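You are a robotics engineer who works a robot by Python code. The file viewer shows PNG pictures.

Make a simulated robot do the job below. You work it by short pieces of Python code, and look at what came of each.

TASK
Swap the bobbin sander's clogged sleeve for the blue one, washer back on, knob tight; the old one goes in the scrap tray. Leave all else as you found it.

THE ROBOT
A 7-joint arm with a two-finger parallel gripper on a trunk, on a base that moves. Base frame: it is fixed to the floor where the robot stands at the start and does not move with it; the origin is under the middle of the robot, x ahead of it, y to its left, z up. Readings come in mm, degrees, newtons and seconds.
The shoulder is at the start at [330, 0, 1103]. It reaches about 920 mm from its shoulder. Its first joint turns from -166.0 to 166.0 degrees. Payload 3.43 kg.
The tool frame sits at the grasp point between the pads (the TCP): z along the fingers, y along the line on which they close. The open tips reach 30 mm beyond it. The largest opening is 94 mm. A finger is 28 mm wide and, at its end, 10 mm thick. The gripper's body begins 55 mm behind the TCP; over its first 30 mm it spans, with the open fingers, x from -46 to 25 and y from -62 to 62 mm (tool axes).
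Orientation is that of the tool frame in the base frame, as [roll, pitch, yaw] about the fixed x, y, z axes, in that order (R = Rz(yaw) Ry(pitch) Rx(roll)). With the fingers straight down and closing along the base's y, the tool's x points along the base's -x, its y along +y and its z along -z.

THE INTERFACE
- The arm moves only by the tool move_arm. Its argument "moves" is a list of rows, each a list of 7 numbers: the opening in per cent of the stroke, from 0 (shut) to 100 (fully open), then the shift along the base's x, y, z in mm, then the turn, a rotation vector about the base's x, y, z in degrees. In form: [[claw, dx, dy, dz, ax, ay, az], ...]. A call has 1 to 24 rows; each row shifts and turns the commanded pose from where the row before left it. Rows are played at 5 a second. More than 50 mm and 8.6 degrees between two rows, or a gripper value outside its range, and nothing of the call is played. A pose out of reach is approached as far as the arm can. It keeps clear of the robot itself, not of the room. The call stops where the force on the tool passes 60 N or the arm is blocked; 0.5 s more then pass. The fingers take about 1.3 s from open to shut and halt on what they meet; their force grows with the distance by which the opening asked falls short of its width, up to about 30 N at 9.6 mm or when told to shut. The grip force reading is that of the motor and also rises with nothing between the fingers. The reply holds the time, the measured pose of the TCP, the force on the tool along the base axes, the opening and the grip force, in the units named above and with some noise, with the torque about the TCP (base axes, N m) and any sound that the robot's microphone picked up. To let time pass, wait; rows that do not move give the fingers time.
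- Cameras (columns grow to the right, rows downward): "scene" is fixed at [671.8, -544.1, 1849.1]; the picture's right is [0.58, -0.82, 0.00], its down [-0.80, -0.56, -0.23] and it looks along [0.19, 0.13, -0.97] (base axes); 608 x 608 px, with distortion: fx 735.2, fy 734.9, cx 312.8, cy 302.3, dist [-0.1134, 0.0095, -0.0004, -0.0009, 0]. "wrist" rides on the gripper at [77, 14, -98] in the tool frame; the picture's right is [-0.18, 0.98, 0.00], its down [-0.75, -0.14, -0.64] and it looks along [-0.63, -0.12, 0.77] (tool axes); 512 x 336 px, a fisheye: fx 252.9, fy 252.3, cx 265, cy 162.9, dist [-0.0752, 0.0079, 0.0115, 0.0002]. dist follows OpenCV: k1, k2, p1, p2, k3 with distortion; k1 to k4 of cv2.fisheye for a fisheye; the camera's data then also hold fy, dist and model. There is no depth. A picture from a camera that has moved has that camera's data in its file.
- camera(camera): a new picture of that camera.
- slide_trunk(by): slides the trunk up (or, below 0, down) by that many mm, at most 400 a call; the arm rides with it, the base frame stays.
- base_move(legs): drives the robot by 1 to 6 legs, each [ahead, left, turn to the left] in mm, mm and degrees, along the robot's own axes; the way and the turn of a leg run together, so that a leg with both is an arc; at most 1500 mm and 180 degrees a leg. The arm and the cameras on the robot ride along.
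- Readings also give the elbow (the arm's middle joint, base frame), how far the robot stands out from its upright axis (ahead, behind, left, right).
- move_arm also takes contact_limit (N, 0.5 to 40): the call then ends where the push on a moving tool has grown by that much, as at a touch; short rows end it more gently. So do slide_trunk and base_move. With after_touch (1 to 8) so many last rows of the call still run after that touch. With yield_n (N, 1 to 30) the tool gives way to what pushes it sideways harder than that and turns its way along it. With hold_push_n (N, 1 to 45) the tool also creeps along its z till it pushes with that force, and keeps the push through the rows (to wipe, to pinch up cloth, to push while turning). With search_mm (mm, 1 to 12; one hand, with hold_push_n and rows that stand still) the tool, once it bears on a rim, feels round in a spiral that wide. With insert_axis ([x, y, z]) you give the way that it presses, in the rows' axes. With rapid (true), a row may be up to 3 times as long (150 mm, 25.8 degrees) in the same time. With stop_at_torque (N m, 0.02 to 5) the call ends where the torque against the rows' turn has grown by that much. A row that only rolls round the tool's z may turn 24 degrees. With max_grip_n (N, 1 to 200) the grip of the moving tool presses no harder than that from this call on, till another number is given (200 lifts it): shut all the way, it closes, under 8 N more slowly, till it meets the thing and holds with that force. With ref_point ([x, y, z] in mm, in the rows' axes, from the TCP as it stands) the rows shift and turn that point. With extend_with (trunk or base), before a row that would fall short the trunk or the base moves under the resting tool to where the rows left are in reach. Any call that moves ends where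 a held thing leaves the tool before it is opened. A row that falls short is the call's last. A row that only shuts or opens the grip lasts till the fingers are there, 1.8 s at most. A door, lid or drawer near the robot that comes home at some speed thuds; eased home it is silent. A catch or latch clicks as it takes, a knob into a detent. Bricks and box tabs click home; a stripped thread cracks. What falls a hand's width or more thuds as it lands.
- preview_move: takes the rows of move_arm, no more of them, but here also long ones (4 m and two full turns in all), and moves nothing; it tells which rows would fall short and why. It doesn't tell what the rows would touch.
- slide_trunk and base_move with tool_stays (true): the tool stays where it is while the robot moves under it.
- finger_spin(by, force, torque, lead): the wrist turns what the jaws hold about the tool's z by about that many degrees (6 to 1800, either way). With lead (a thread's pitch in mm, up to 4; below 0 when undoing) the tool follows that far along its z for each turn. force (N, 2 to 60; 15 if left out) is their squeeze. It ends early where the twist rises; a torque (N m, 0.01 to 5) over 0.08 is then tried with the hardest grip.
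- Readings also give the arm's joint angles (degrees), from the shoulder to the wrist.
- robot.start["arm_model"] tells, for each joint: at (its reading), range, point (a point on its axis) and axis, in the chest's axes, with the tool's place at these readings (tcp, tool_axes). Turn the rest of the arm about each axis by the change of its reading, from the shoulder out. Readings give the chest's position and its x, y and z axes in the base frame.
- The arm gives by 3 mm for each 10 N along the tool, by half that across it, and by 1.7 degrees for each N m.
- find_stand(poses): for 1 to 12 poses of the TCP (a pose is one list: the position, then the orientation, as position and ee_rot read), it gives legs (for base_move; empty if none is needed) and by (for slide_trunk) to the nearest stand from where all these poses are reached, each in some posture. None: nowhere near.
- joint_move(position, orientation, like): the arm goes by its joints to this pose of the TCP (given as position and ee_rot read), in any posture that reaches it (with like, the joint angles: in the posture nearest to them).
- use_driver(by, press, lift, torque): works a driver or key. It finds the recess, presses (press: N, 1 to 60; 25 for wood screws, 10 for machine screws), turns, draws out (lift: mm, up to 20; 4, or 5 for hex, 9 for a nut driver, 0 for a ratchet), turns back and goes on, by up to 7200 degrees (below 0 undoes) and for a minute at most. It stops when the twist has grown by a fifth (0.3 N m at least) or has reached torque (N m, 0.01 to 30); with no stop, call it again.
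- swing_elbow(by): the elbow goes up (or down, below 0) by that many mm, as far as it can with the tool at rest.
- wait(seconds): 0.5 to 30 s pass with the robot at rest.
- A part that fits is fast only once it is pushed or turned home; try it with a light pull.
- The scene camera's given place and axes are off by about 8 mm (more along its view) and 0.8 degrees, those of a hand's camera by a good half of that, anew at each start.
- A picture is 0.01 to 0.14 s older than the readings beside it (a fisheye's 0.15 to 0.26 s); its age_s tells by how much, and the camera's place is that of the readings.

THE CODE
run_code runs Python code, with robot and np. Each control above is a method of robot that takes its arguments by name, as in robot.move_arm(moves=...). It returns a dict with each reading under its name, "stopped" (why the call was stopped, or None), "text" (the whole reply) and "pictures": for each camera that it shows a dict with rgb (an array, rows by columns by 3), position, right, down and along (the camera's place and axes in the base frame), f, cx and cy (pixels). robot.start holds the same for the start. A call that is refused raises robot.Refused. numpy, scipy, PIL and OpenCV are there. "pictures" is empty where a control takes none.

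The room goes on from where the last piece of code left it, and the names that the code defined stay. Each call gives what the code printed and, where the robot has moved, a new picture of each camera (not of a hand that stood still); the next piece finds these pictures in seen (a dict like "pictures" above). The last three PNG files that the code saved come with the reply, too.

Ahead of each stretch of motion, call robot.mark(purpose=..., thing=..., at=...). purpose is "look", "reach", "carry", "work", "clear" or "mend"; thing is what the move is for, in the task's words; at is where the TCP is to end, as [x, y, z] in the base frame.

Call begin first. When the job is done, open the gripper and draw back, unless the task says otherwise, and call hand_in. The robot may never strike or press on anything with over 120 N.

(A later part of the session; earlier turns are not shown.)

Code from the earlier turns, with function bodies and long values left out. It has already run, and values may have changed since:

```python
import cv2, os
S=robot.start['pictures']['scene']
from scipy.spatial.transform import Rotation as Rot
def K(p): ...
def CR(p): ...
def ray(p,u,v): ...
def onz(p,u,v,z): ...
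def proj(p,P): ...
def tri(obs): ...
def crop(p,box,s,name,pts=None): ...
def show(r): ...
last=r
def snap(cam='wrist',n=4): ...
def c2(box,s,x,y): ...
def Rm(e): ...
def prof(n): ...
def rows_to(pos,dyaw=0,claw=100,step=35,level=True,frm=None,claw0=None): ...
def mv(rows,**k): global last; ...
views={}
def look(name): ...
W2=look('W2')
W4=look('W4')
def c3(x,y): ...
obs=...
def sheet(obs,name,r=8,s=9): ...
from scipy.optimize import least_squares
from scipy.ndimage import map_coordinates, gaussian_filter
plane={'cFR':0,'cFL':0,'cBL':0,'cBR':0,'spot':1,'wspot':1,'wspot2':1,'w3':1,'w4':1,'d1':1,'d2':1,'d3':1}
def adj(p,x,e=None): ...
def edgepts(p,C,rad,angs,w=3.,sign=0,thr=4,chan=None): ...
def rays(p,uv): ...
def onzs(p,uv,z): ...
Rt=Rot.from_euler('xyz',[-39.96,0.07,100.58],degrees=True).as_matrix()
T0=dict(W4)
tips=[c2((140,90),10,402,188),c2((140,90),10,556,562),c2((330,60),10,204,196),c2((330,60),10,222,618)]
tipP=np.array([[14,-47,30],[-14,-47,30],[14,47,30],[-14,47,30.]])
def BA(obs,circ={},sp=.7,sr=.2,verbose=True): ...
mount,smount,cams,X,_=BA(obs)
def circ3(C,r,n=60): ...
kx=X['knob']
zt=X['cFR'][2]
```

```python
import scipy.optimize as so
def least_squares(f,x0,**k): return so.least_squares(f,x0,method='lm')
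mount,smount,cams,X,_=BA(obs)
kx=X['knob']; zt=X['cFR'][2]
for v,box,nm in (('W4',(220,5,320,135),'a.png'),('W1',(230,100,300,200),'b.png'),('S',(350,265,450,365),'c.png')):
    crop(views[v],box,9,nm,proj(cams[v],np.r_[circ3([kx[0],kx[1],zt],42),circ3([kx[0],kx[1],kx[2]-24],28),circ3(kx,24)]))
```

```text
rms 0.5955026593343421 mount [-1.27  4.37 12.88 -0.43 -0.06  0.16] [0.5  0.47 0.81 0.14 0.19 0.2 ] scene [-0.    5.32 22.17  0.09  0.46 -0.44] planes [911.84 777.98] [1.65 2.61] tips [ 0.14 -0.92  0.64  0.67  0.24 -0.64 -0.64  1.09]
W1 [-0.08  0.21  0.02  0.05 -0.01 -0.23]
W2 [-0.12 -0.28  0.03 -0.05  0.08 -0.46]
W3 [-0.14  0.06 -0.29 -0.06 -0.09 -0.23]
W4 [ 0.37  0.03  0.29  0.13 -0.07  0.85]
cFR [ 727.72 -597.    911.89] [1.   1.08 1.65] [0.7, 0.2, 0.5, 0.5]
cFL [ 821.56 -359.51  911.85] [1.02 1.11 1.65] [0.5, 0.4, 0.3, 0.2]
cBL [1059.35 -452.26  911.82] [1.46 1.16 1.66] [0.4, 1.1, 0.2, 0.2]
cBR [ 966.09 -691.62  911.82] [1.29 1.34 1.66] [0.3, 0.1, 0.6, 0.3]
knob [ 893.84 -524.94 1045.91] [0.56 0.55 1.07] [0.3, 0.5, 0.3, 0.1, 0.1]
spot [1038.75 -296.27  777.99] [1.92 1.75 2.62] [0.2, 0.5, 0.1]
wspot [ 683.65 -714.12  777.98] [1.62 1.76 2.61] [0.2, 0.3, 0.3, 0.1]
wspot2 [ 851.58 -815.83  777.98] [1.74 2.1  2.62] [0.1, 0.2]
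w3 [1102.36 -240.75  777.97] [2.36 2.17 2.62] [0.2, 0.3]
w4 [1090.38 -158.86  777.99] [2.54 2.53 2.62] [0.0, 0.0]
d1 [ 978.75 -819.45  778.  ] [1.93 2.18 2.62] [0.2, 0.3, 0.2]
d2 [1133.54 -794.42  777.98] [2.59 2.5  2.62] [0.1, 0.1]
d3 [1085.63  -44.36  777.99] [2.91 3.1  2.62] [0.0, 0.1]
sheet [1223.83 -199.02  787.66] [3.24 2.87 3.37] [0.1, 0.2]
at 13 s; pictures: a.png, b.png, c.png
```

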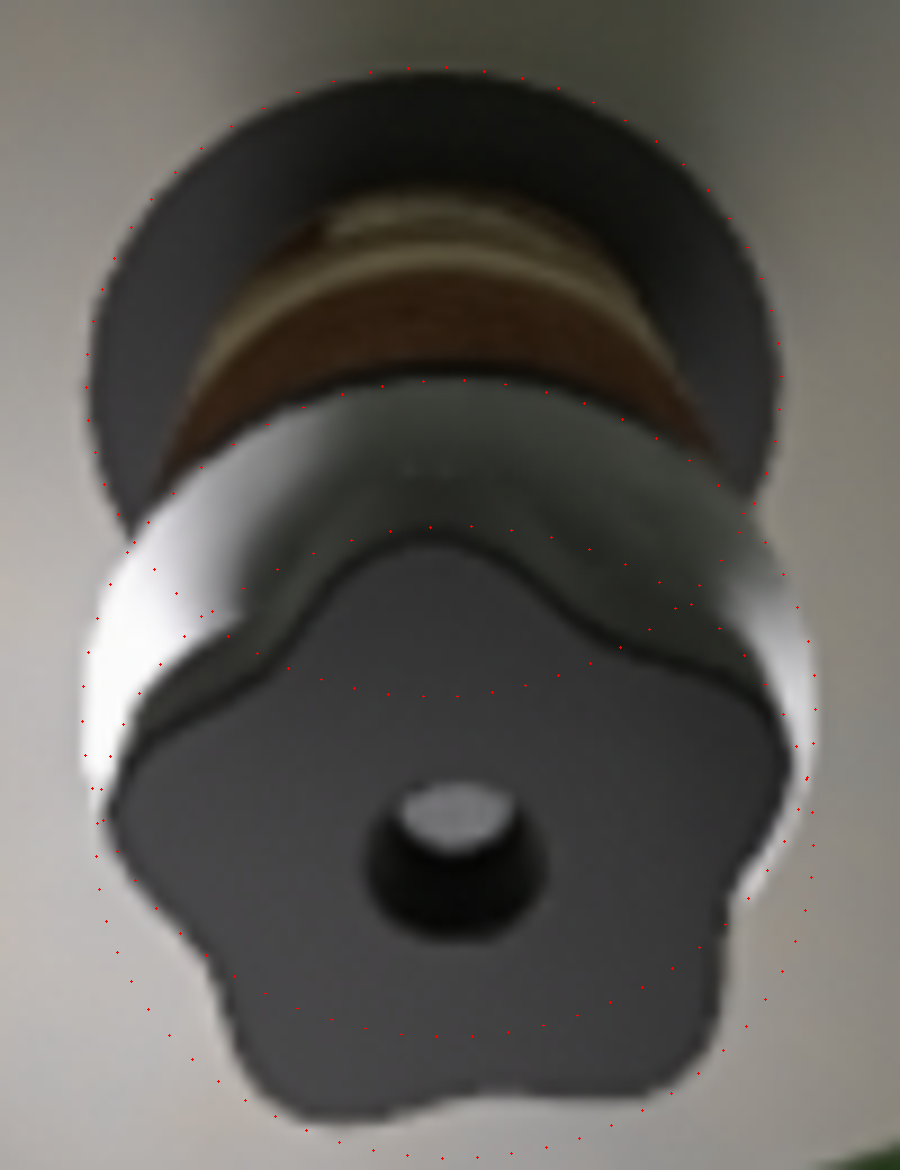

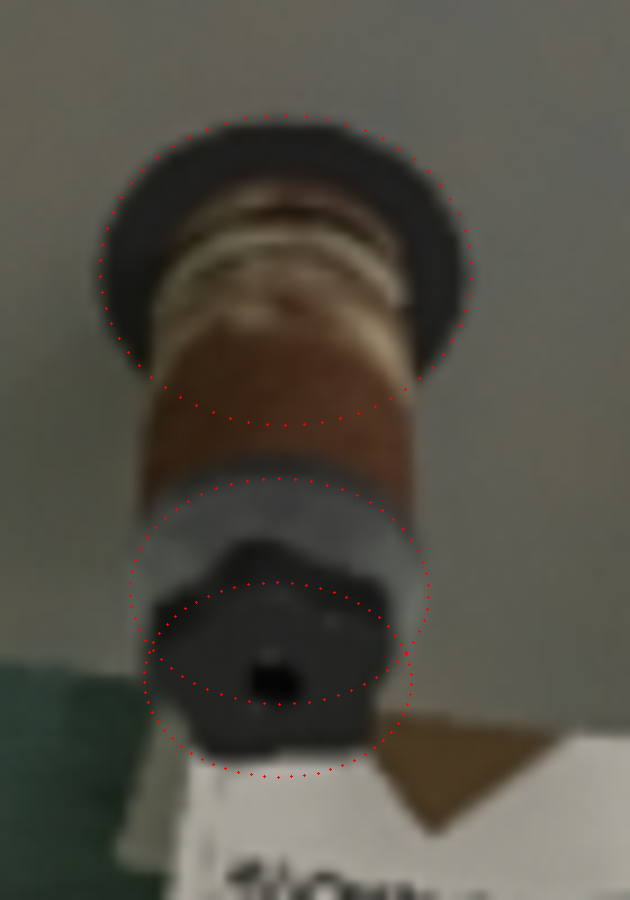

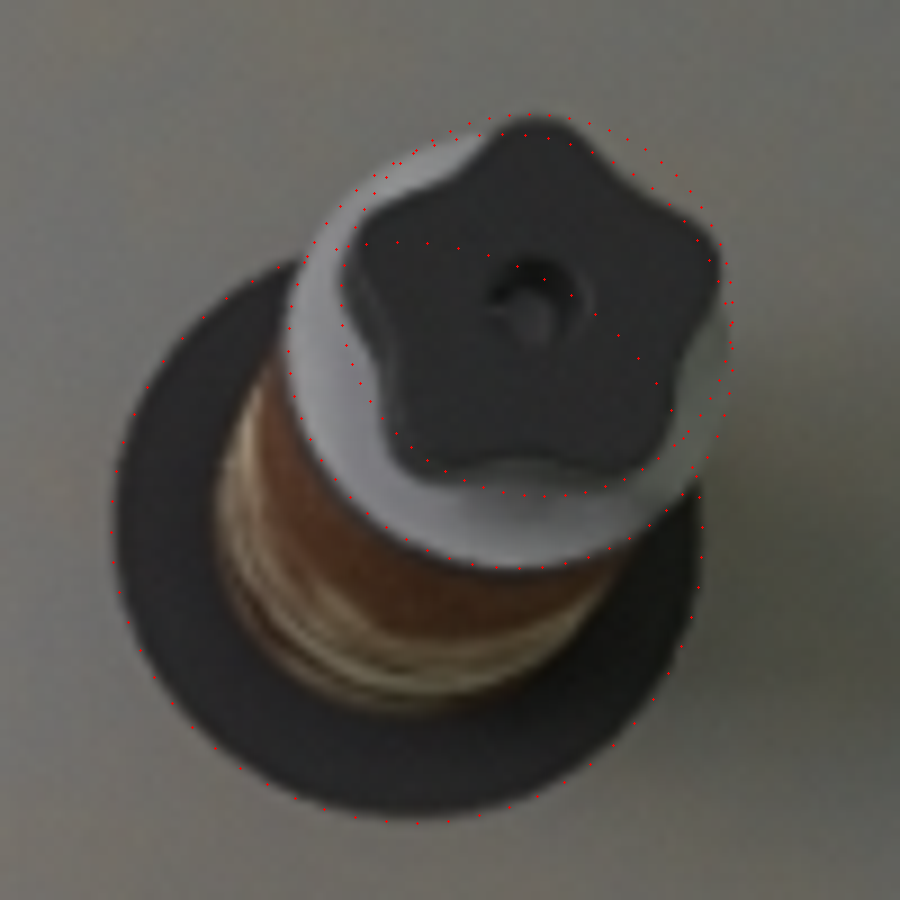

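```python
TC=adj(T0,mount)
def toolpose(cam):
    R=CR(cam)@CR(TC).T; return cam['position']-R@TC['position'],R
def tcam(q):
    t=dict(TC); t['rgb']=q['rgb']; return t
for v in ('W1','W2','W3','W4'):
    p,R=toolpose(cams[v]); print(v,p,views[v]['tcp'],Rot.from_matrix(R).as_euler('xyz',degrees=True),views[v]['rot'])
lob=[c2((220,5),9,*a) for a in [(425,530),(790,755),(108,815),(690,1070),(290,1105)]]
print([np.degrees(np.arctan2(*(onz(cams['W4'],*l,1045)-kx)[1::-1])).round(1) for l in lob])
p,R=toolpose(cams['W4'])
robot.mark(purpose='reach',thing='sander knob',at=[894,-525,1058])
mv(rows_to([kx[0],kx[1],1058.5],claw=64,claw0=100,step=10,frm=p))
W5=look('W5'); crop(W5,(140,20,400,230),5,'a.png',proj(TC,np.r_[circ3([0,0,12.5],23.5),circ3([0,0,12.5],6),circ3([0,0,36.5],28.2)]))
```

```text
W1 [ 686.69 -474.36 1252.98] [ 686.6 -473.7 1253.8] [-179.93   -0.04  179.33] [-180.     0.1  179.6]
W2 [ 870.67 -513.57 1169.07] [ 870.4 -513.5 1169.6] [-179.71    0.06  107.44] [-179.7    0.   107.9]
W3 [ 894.04 -522.73 1119.78] [ 894.7 -523.1 1120.4] [179.57  -0.1   35.33] [179.7  -0.2  35.5]
W4 [ 895.31 -523.86 1091.85] [ 894.9 -521.8 1091.4] [-179.9     0.1   -35.53] [180.    0.1 -36.3]
[np.float64(-41.1), np.float64(-116.2), np.float64(35.5), np.float64(178.6), np.float64(103.7)]
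{'stopped': None, 't': 14.4, 'position': [892.8, -522.9, 1058.8], 'ee_rot': [179.7, -0.1, -36.3], 'contact_force': [0.0, 0.0, -0.2], 'torque': [-0.03, 0.02, 0.0], 'width': 60.2, 'finger_force': 0.0, 'joint angles': [13.6, 87.6, 83.5, 88.4, -87.4, -96.3, 114.3]}
    ["joints allow a turn about the tool's z of: [50.0, -290.0]"]
at 14 s; pictures: scene, wrist, a.png
```

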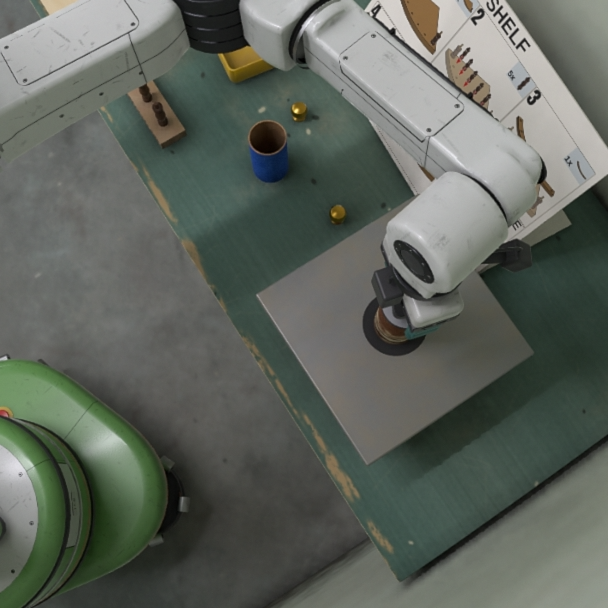

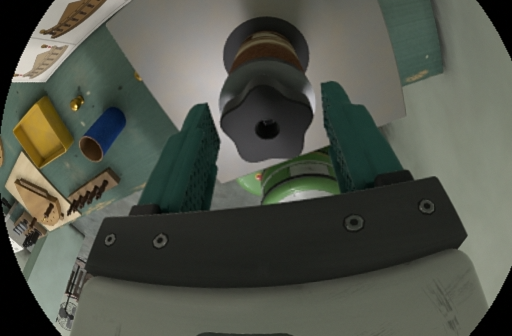

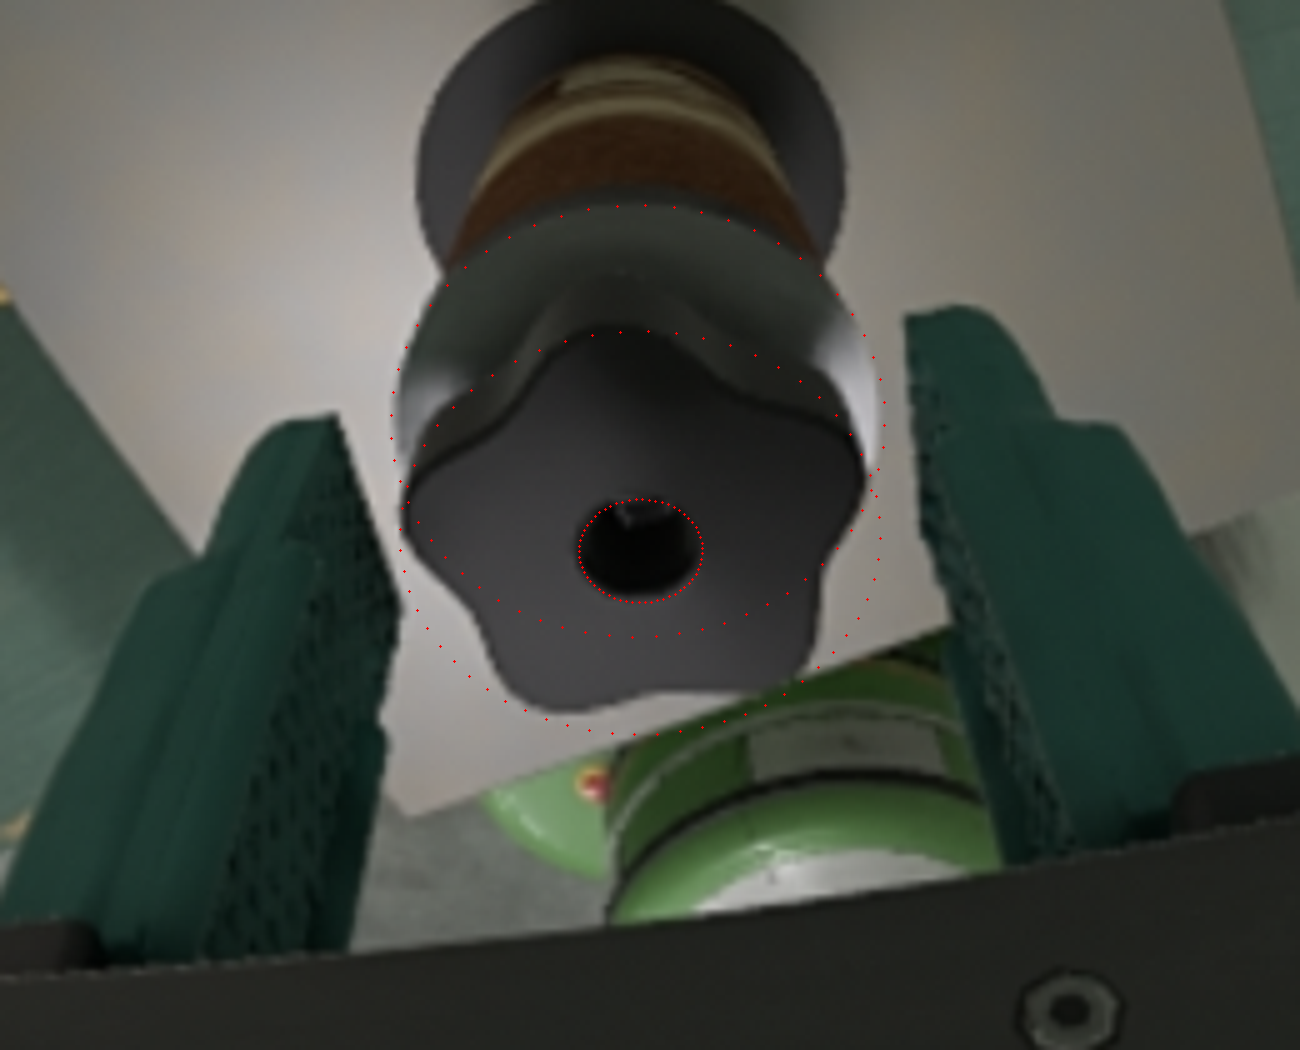

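```python
robot.mark(purpose='work',thing='sander knob',at=[894,-525,1058])
mv([[0,0,0,0,0,0,0]])
mv([[0,0,0,0,0,0,a] for a in (2,3,4,5,6,8,8)],stop_at_torque=1.0)
W6=look('W6'); crop(W6,(140,20,400,230),5,'a.png',proj(TC,np.r_[circ3([0,0,12.5],23.5),circ3([0,0,12.5],6),circ3([0,0,36.5],28.2)]))
```

```text
{'stopped': None, 't': 15.9, 'position': [891.6, -523.1, 1058.2], 'ee_rot': [179.7, 0.0, -36.3], 'contact_force': [-1.6, 0.7, 0.9], 'torque': [-0.03, 0.0, 0.0], 'width': 43.1, 'finger_force': 29.7, 'joint angles': [13.6, 87.5, 83.4, 88.4, -87.4, -96.3, 114.3]}
    ['mean force: [-0.82, -0.22, 0.05]', "joints allow a turn about the tool's z of: [50.0, -290.0]"]
{'stopped': None, 't': 17.7, 'position': [892.4, -524.4, 1058.4], 'ee_rot': [179.8, 0.0, -0.5], 'contact_force': [-1.7, -5.4, -0.1], 'torque': [0.05, -0.03, -0.04], 'width': 43.1, 'finger_force': 30.2, 'joint angles': [13.6, 88.3, 83.8, 88.4, -88.0, -95.9, 78.3]}
    ["joints allow a turn about the tool's z of: [90.0, -250.0]"]
at 18 s; pictures: scene, wrist, a.png
```

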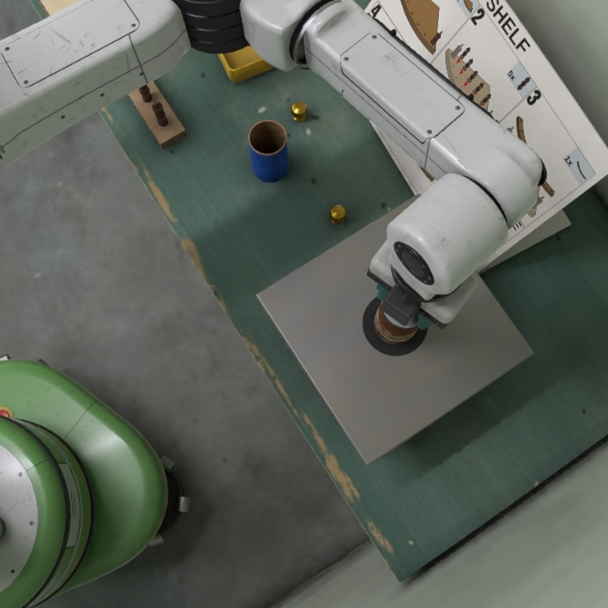

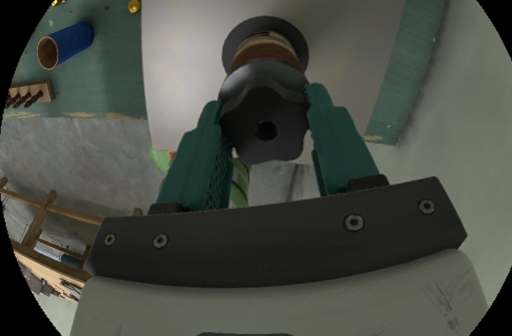

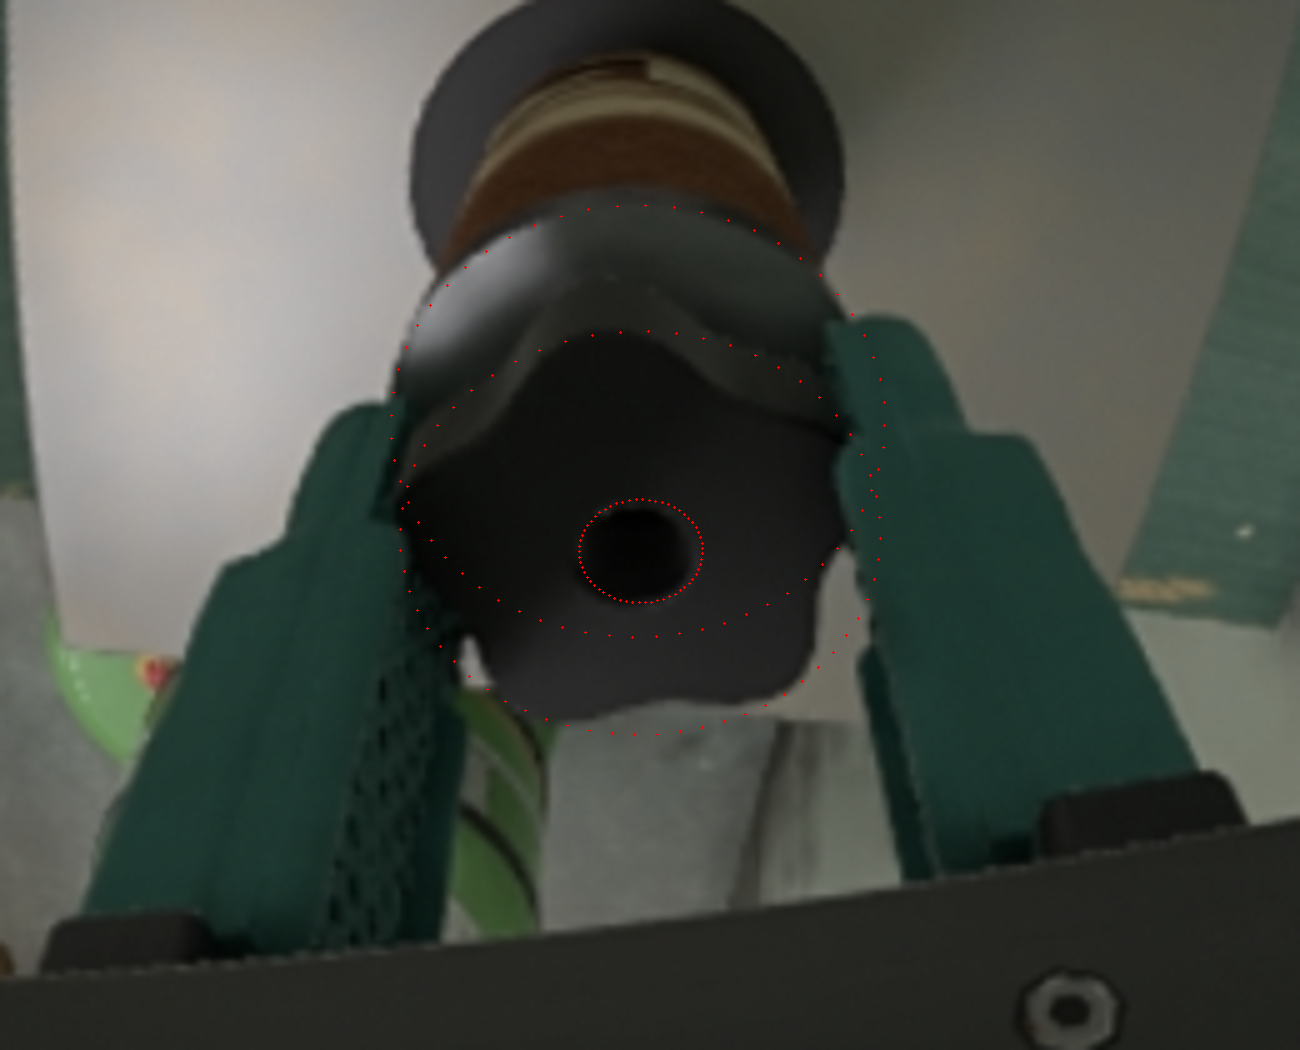

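```python
def spin(deg,dxyz=(0,0,0),claw=0,per=24):
    n=int(np.ceil(abs(deg)/per-1e-6)); d=np.array(dxyz,float)/n
    return [[claw,*map(float,d),0,0,deg/n] for i in range(n)]
try:
    print(robot.preview_move(moves=spin(108,(0,-.6,.6)))['text'])
except robot.Refused as e: print(e)
try:
    mv(spin(108,(-.1,-.6,.6))+[[0]*7]*2)
except robot.Refused as e:
    print('refused',e)
    mv([[0,-.1,-.6,.6,0,0,8]]+spin(100)+[[0]*7]*2)
W7=look('W7')
```

```text
every row is in reach
{'stopped': None, 't': 19.1, 'position': [894.2, -525.9, 1058.5], 'ee_rot': [179.8, 0.3, 107.4], 'contact_force': [1.3, -7.2, 0.4], 'torque': [0.03, 0.04, -0.06], 'width': 43.1, 'finger_force': 30.5, 'joint angles': [14.0, 85.9, 81.4, 88.1, -85.2, -98.3, -29.2]}
    ['mean force: [1.22, -7.09, -0.2]', "joints allow a turn about the tool's z of: [200.0, -140.0]"]
at 19 s; pictures: scene, wrist
```

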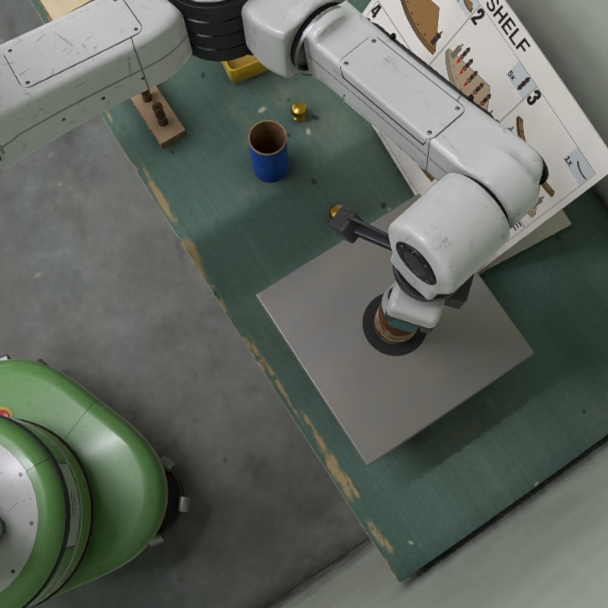

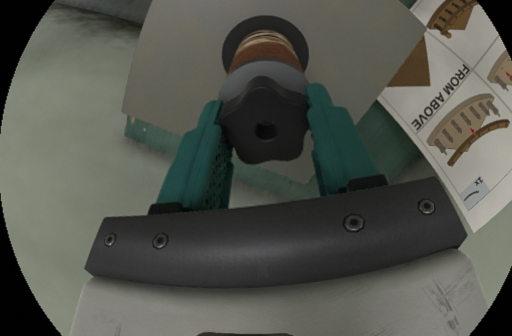

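```python
mv(spin(108,(.1,-.9,.6))+[[0]*7]*2)
print(last['robot x, y, heading'],last['chest position'])
W8=look('W8')
for v in ('W4','W5','W6','W7','W8'):
    p,R=toolpose(adj(views[v],mount)); print(v,p,views[v]['tcp'],Rot.from_matrix(R).as_euler('xyz',degrees=True),views[v]['rot'])
crop(W8,(140,20,400,230),5,'a.png',proj(TC,np.r_[circ3([0,0,12.5],23.5),circ3([0,0,12.5],6),circ3([0,0,37.7],28.2)]))
```

```text
{'stopped': None, 't': 20.6, 'position': [894.2, -522.7, 1059.1], 'ee_rot': [179.8, 0.2, -144.3], 'contact_force': [2.6, 4.5, -0.9], 'torque': [0.12, -0.14, -0.02], 'width': 43.1, 'finger_force': 30.1, 'joint angles': [14.2, 84.2, 79.7, 88.0, -83.8, -100.3, -137.1]}
    ['mean force: [2.16, 3.58, -0.05]', "joints allow a turn about the tool's z of: [310.0, -30.0]"]
[305.2, -80.3, -0.2] [638.0, -82.8, 1241.8]
W4 [ 895.53 -523.39 1091.5 ] [ 894.9 -521.8 1091.4] [179.96   0.08 -36.37] [180.    0.1 -36.3]
W5 [ 894.62 -523.44 1057.29] [ 892.8 -522.9 1058.8] [179.88  -0.13 -36.25] [179.7  -0.1 -36.3]
W6 [ 893.13 -524.14 1056.95] [ 892.4 -524.4 1058.4] [179.83  -0.    -0.49] [179.8   0.   -0.5]
W7 [ 896.16 -523.58 1058.93] [ 894.2 -525.9 1058.5] [179.83   0.13 107.35] [179.8   0.3 107.4]
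W8 [ 894.96 -523.16 1059.56] [ 894.2 -522.7 1059.1] [-179.99    0.19 -144.51] [ 179.8    0.2 -144.3]
at 21 s; pictures: scene, wrist, a.png
```

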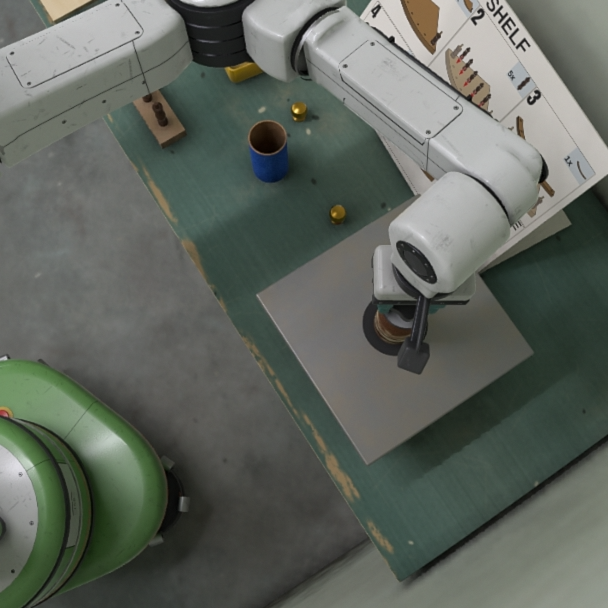

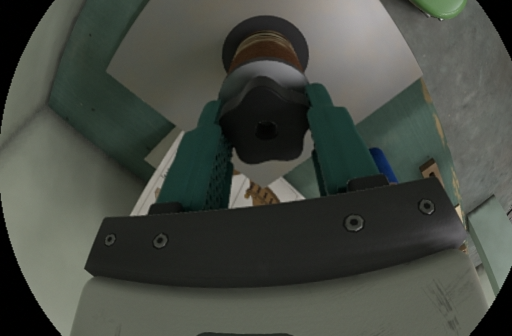

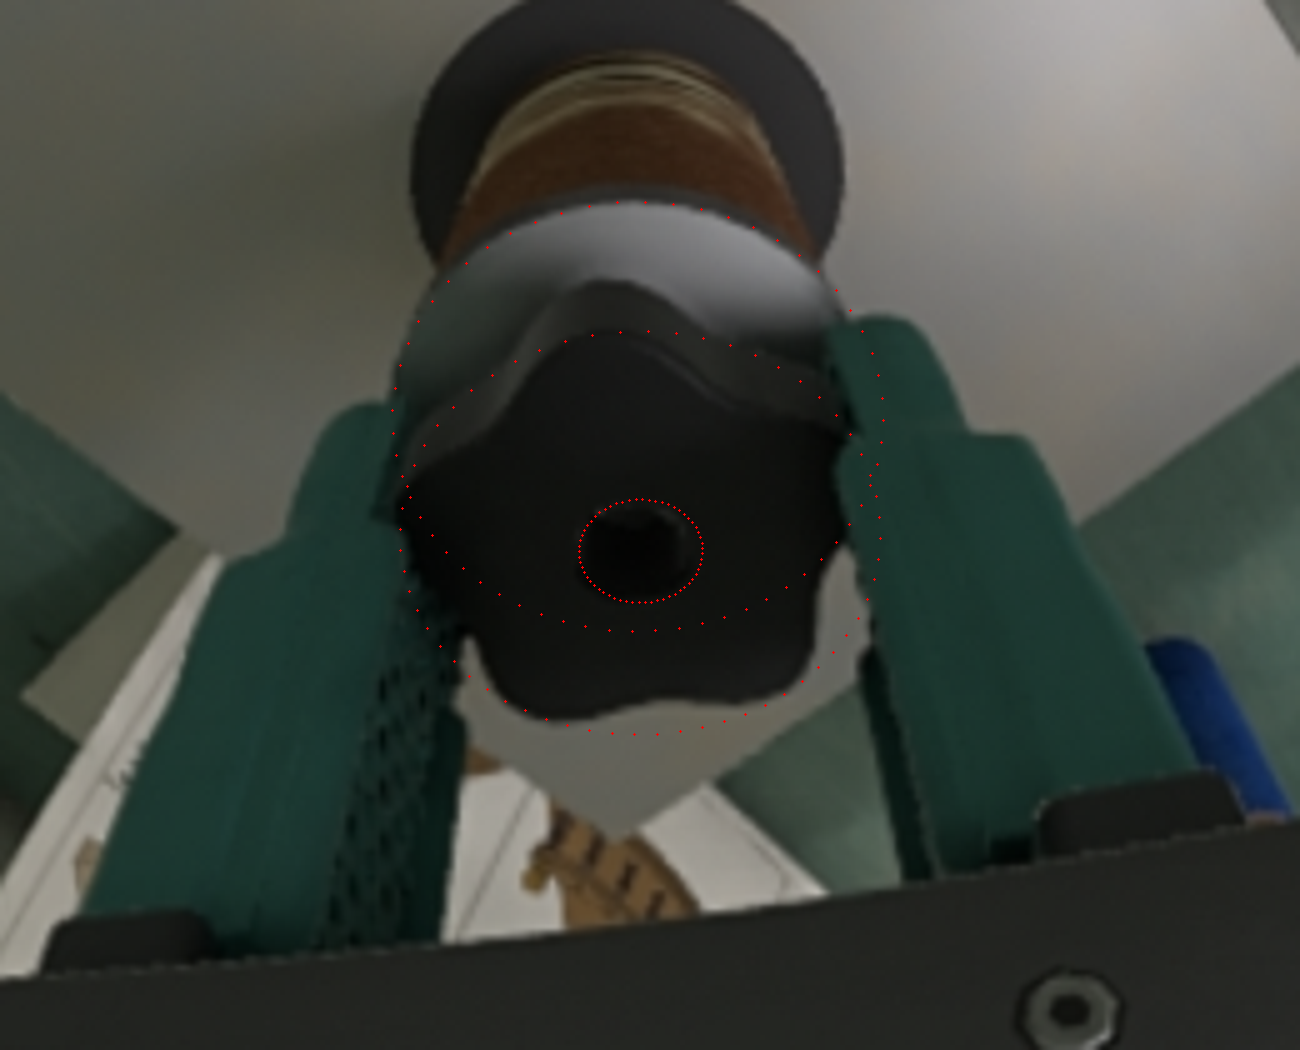

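```python
for z in (1030,1033,1036,1039):
    P=[onz(cams['W4'],*c2((220,5),9,*a),z) for a in [(458,855),(402,812),(515,808),(420,843),(497,840)]]
    print(z,[np.linalg.norm((q-kx)[:2]).round(1) for q in P])
def undo_stroke(back=(0,0,0)):
    mv([[60,0,0,0,0,0,0]]+spin(-288,back,claw=60)+[[60,0,0,0,0,0,0],[0]*7])
    mv(spin(288,(0,0,1.6+1.0))+[[0]*7]*3)
undo_stroke((.1,.65,0))
W9=look('W9'); crop(W9,(140,20,400,230),5,'a.png',proj(TC,np.r_[circ3([0,0,12.5],23.5),circ3([0,0,12.5],6),circ3([0,0,39.3],28.2)]))
```

```text
1030 [np.float64(7.3), np.float64(5.2), np.float64(5.8), np.float64(6.7), np.float64(6.9)]
1033 [np.float64(5.9), np.float64(4.3), np.float64(4.9), np.float64(5.4), np.float64(5.6)]
1036 [np.float64(4.4), np.float64(3.7), np.float64(4.4), np.float64(4.1), np.float64(4.5)]
1039 [np.float64(2.9), np.float64(3.6), np.float64(4.3), np.float64(3.1), np.float64(3.5)]
{'stopped': None, 't': 26.4, 'position': [893.6, -523.2, 1058.8], 'ee_rot': [179.7, 0.1, -72.3], 'contact_force': [-1.5, 0.3, 0.0], 'torque': [-0.03, -0.07, -0.02], 'width': 43.1, 'finger_force': 29.7, 'joint angles': [13.5, 88.5, 84.5, 88.3, -88.6, -95.5, 150.4]}
    ['mean force: [-1.03, 0.77, -0.24]', "joints allow a turn about the tool's z of: [20.0, -320.0]"]
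{'stopped': None, 't': 29.4, 'position': [896.0, -521.6, 1060.0], 'ee_rot': [179.9, 0.3, -144.4], 'contact_force': [3.1, 0.1, -1.1], 'torque': [0.02, 0.02, -0.07], 'width': 43.1, 'finger_force': 29.4, 'joint angles': [14.2, 83.9, 79.2, 88.1, -83.4, -100.8, -137.1]}
    ['mean force: [3.19, -0.13, -2.1]', "joints allow a turn about the tool's z of: [310.0, -30.0]"]
at 29 s; pictures: scene, wrist, a.png
```

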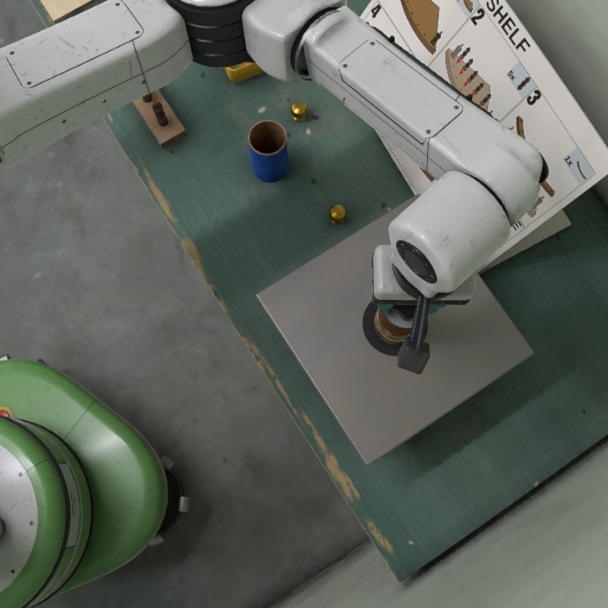

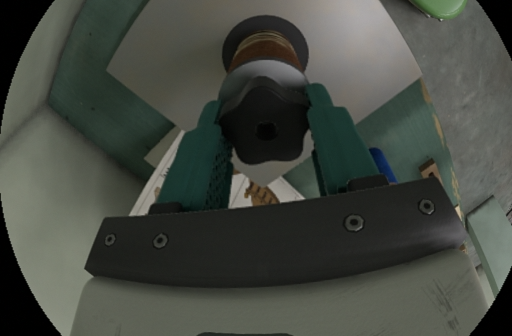

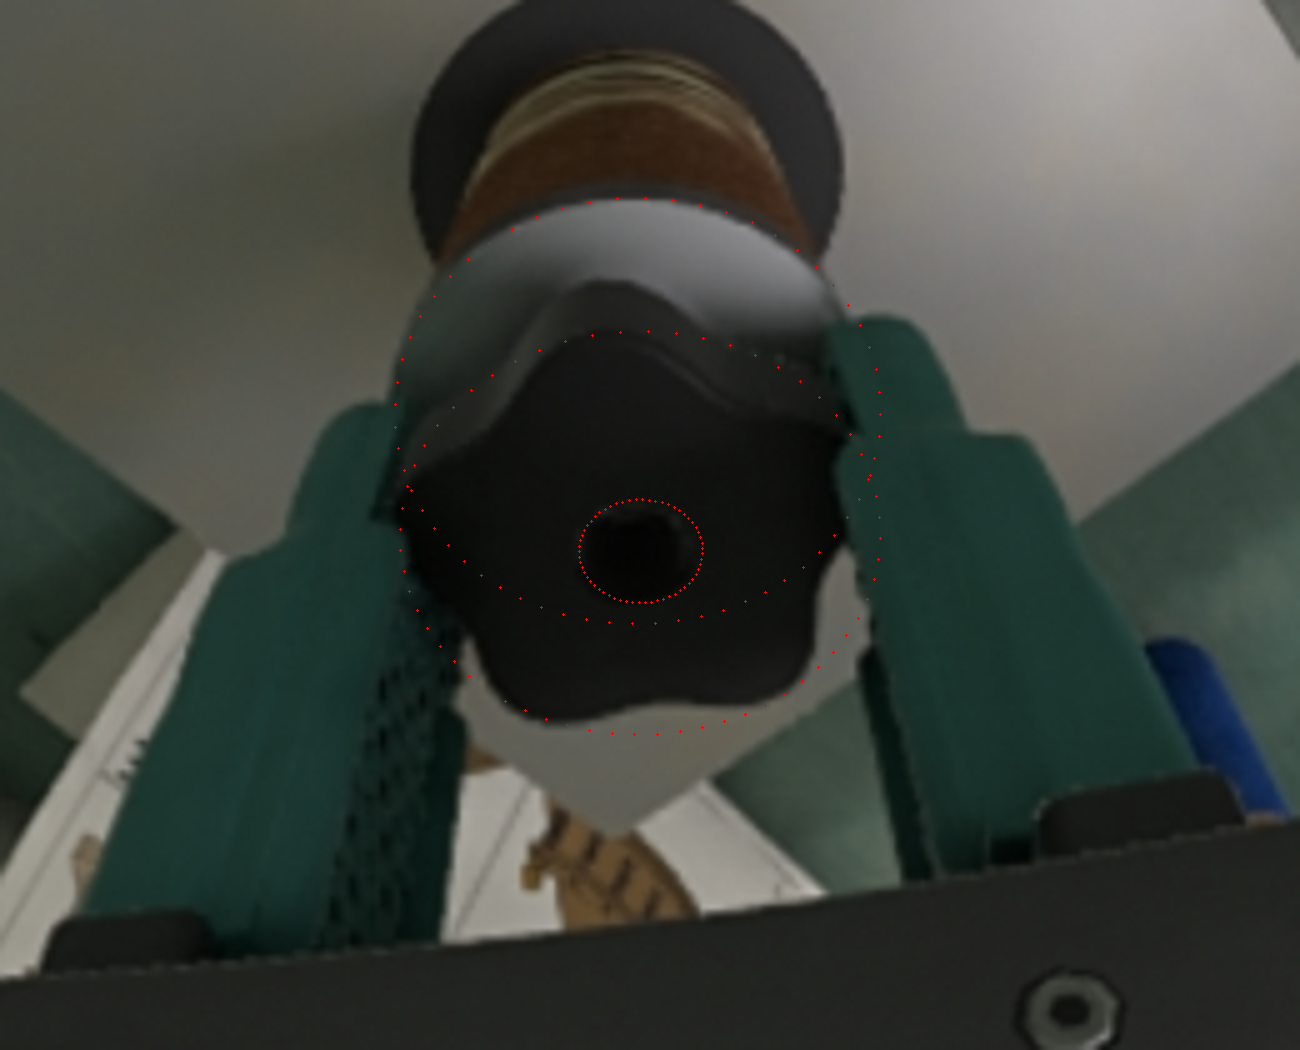

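```python
import re
def meanF(r=None):
    r=r or last
    return np.array(r['mean force']) if 'mean force' in r else np.array(r['contact_force'])
zc=1058.5+1.2+2.6; turned=252+288
for i in range(3):
    dz=meanF()[2]*.3
    mv([[60,0,0,0,0,0,0]]+spin(-288,(0,0,dz),claw=60)+[[60,0,0,0,0,0,0],[0]*7])
    mv(spin(288,(0,0,3.2))+[[0]*7]*3); zc+=dz+3.2; turned+=288
    print('zc',zc,'turned',turned)
    if last['stopped'] or meanF()[2]>-1.5: break
W10=look('W10'); crop(W10,(140,20,400,230),5,'a.png',proj(TC,np.r_[circ3([0,0,12.5],23.5),circ3([0,0,12.5],6),circ3([0,0,zc+meanF()[2]*.3-1022],28.2)]))
```

```text
{'stopped': None, 't': 34.4, 'position': [892.7, -523.1, 1059.3], 'ee_rot': [179.6, 0.1, -72.6], 'contact_force': [-3.2, -2.0, 0.0], 'torque': [-0.01, -0.06, 0.01], 'width': 43.1, 'finger_force': 30.0, 'joint angles': [13.6, 88.1, 83.8, 88.1, -88.2, -96.2, 150.6]}
    ['mean force: [-1.27, -0.32, 0.07]', "joints allow a turn about the tool's z of: [20.0, -320.0]"]
{'stopped': None, 't': 37.5, 'position': [894.5, -523.5, 1061.7], 'ee_rot': [179.8, 0.0, -144.2], 'contact_force': [-1.6, -0.1, -6.4], 'torque': [0.04, -0.03, -0.06], 'width': 43.1, 'finger_force': 30.1, 'joint angles': [14.1, 84.7, 79.9, 88.0, -84.4, -100.1, -137.3]}
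    ['mean force: [-1.14, -0.8, -6.25]', "joints allow a turn about the tool's z of: [310.0, -30.0]"]
zc 1064.87 turned 828
{'stopped': None, 't': 43.1, 'position': [892.7, -524.2, 1061.0], 'ee_rot': [179.7, -0.1, -72.4], 'contact_force': [-1.2, 0.2, 0.3], 'torque': [0.0, 0.03, -0.03], 'width': 43.1, 'finger_force': 29.6, 'joint angles': [13.6, 87.7, 83.6, 88.1, -87.7, -96.1, 150.6]}
    ['mean force: [-0.91, -0.17, 0.05]', "joints allow a turn about the tool's z of: [20.0, -320.0]"]
{'stopped': None, 't': 46.2, 'position': [893.4, -524.0, 1062.1], 'ee_rot': [179.6, 0.0, -144.4], 'contact_force': [-2.6, 0.4, -9.1], 'torque': [-0.01, -0.02, -0.01], 'width': 43.1, 'finger_force': 29.7, 'joint angles': [14.2, 85.0, 80.1, 87.9, -84.8, -100.0, -137.2]}
    ['mean force: [-1.89, -0.06, -9.01]', "joints allow a turn about the tool's z of: [310.0, -30.0]"]
zc 1066.195 turned 1116
{'stopped': None, 't': 51.9, 'position': [893.5, -522.9, 1064.7], 'ee_rot': [179.7, 0.1, -72.5], 'contact_force': [-1.7, 0.6, 1.1], 'torque': [0.01, -0.02, 0.01], 'width': 43.1, 'finger_force': 29.5, 'joint angles': [13.5, 88.1, 83.7, 88.2, -88.2, -96.1, 150.7]}
    ['mean force: [-0.99, 0.12, 0.48]', "joints allow a turn about the tool's z of: [20.0, -320.0]"]
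{'stopped': None, 't': 54.9, 'position': [895.2, -524.0, 1064.1], 'ee_rot': [179.7, 0.1, -144.2], 'contact_force': [2.3, -1.5, -4.4], 'torque': [0.04, -0.12, 0.01], 'width': 43.1, 'finger_force': 29.8, 'joint angles': [14.1, 85.1, 79.7, 88.0, -84.8, -100.3, -137.4]}
    ['mean force: [2.03, -1.38, -4.94]', "joints allow a turn about the tool's z of: [310.0, -30.0]"]
zc 1066.692 turned 1404
at 55 s; pictures: scene, wrist, a.png
```

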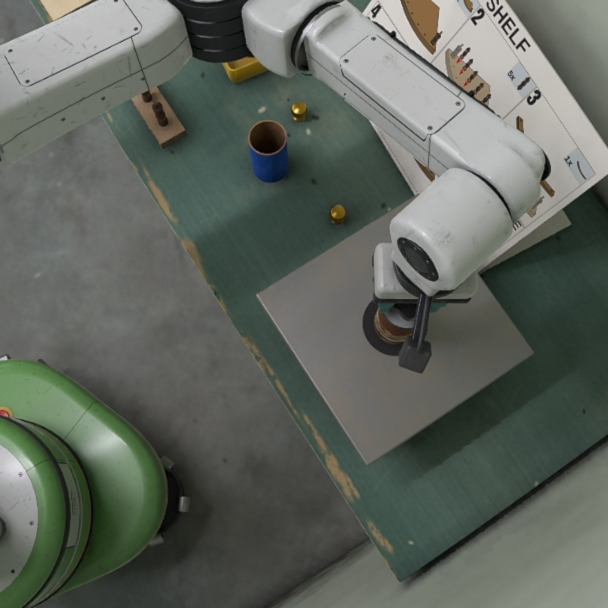

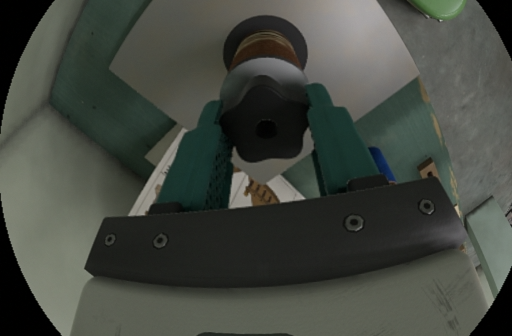

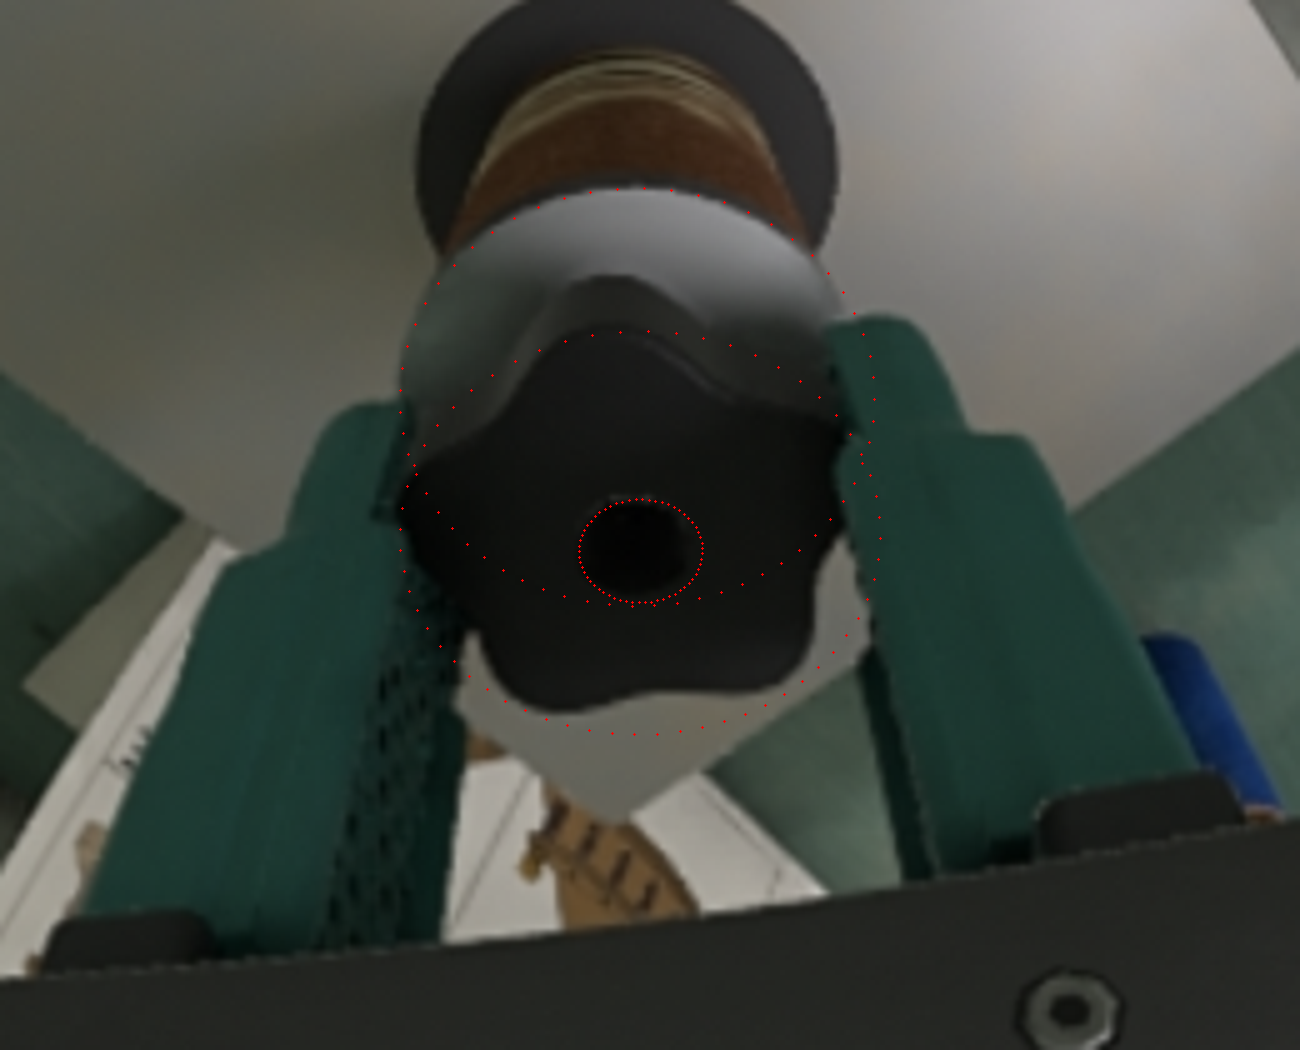

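```python
for i in range(4):
    dz=-2.3 if i==0 else -1.9
    mv([[60,0,0,0,0,0,0]]+spin(-288,(0,0,dz),claw=60)+[[60,0,0,0,0,0,0],[0]*7])
    mv(spin(288,(0,0,3.1))+[[0]*7]*3); zc+=dz+3.1; turned+=288
    print('zc',zc,'turned',turned)
    if last['stopped'] or meanF()[2]>-1.5: break
W11=look('W11'); crop(W11,(140,20,400,230),5,'a.png',proj(TC,np.r_[circ3([0,0,12.5],23.5),circ3([0,0,12.5],6),circ3([0,0,zc+meanF()[2]*.3-1022],28.2)]))
```

```text
{'stopped': None, 't': 60.0, 'position': [892.8, -523.2, 1066.3], 'ee_rot': [179.6, 0.1, -72.3], 'contact_force': [-3.2, -1.5, 0.0], 'torque': [0.05, -0.05, -0.04], 'width': 43.1, 'finger_force': 29.7, 'joint angles': [13.6, 87.4, 83.0, 88.0, -87.6, -96.8, 150.6]}
    ['mean force: [-1.3, -0.56, 0.13]', "joints allow a turn about the tool's z of: [20.0, -320.0]"]
{'stopped': None, 't': 63.1, 'position': [893.4, -522.3, 1069.8], 'ee_rot': [179.7, 0.0, -144.3], 'contact_force': [-0.2, -0.1, -1.1], 'torque': [-0.01, 0.01, 0.02], 'width': 43.1, 'finger_force': 30.3, 'joint angles': [14.2, 85.2, 79.1, 88.0, -85.0, -100.8, -137.2]}
    ['mean force: [0.09, -0.23, -0.5]', "joints allow a turn about the tool's z of: [310.0, -30.0]"]
zc 1067.492 turned 1692
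at 63 s; pictures: scene, wrist, a.png
```

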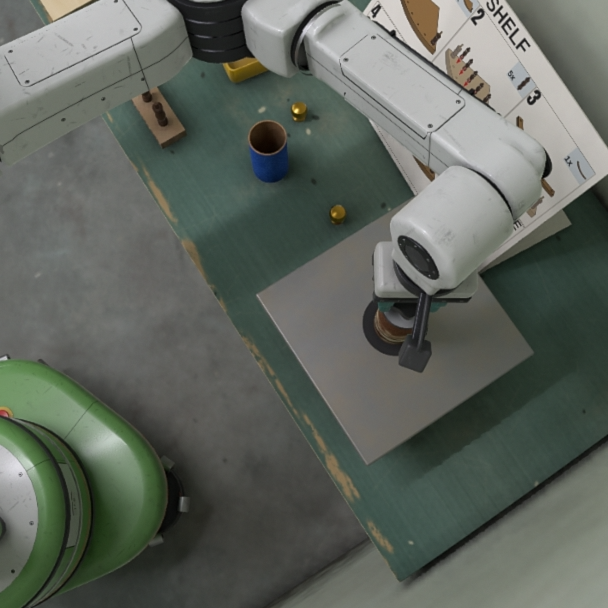

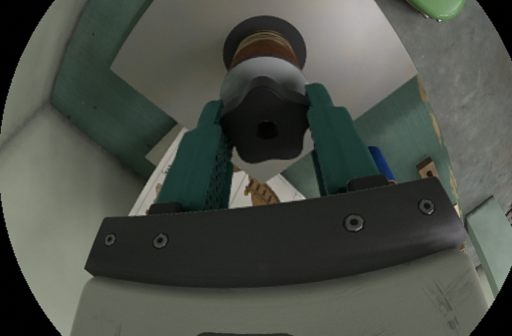

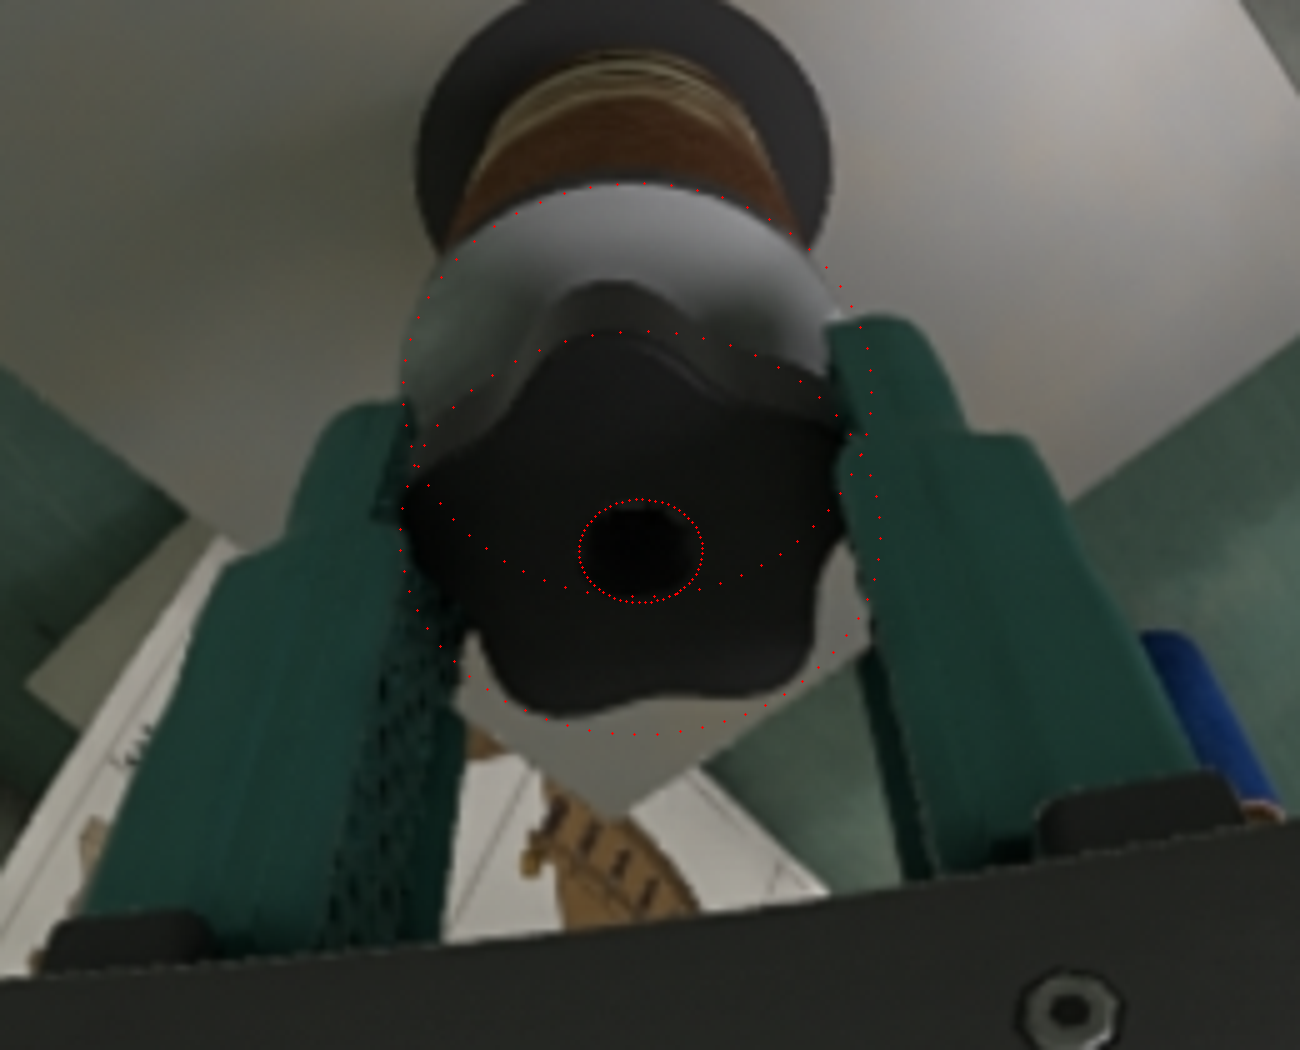

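```python
AX=np.array([894.0,-525.3])
cmd=np.array([894.0,-525.6,zc]); yaw=215.7
def go(pos,y=None,claw=0,step=35,claw0=None):
    global cmd,yaw
    y=yaw if y is None else y
    rows=rows_to(pos,dyaw=y-yaw,claw=claw,step=step,frm=cmd,claw0=claw0); cmd=np.array(pos,float); yaw=y; return rows
KS=np.array([786.,-572.])
robot.mark(purpose='carry',thing='sander knob',at=[786,-572,949])
mv(go([cmd[0],cmd[1],1090],step=6),contact_limit=8)
W12=look('W12'); crop(W12,(140,0,400,210),5,'a.png')
```

```text
{'stopped': None, 't': 64.7, 'position': [893.5, -522.1, 1090.8], 'ee_rot': [179.7, -0.1, -144.5], 'contact_force': [0.3, 0.1, -0.2], 'torque': [-0.04, 0.03, -0.01], 'width': 43.1, 'finger_force': 29.9, 'joint angles': [14.0, 89.1, 80.7, 87.5, -89.0, -99.4, -137.2]}
    ["joints allow a turn about the tool's z of: [310.0, -30.0]"]
at 65 s; pictures: scene, wrist, a.png
```

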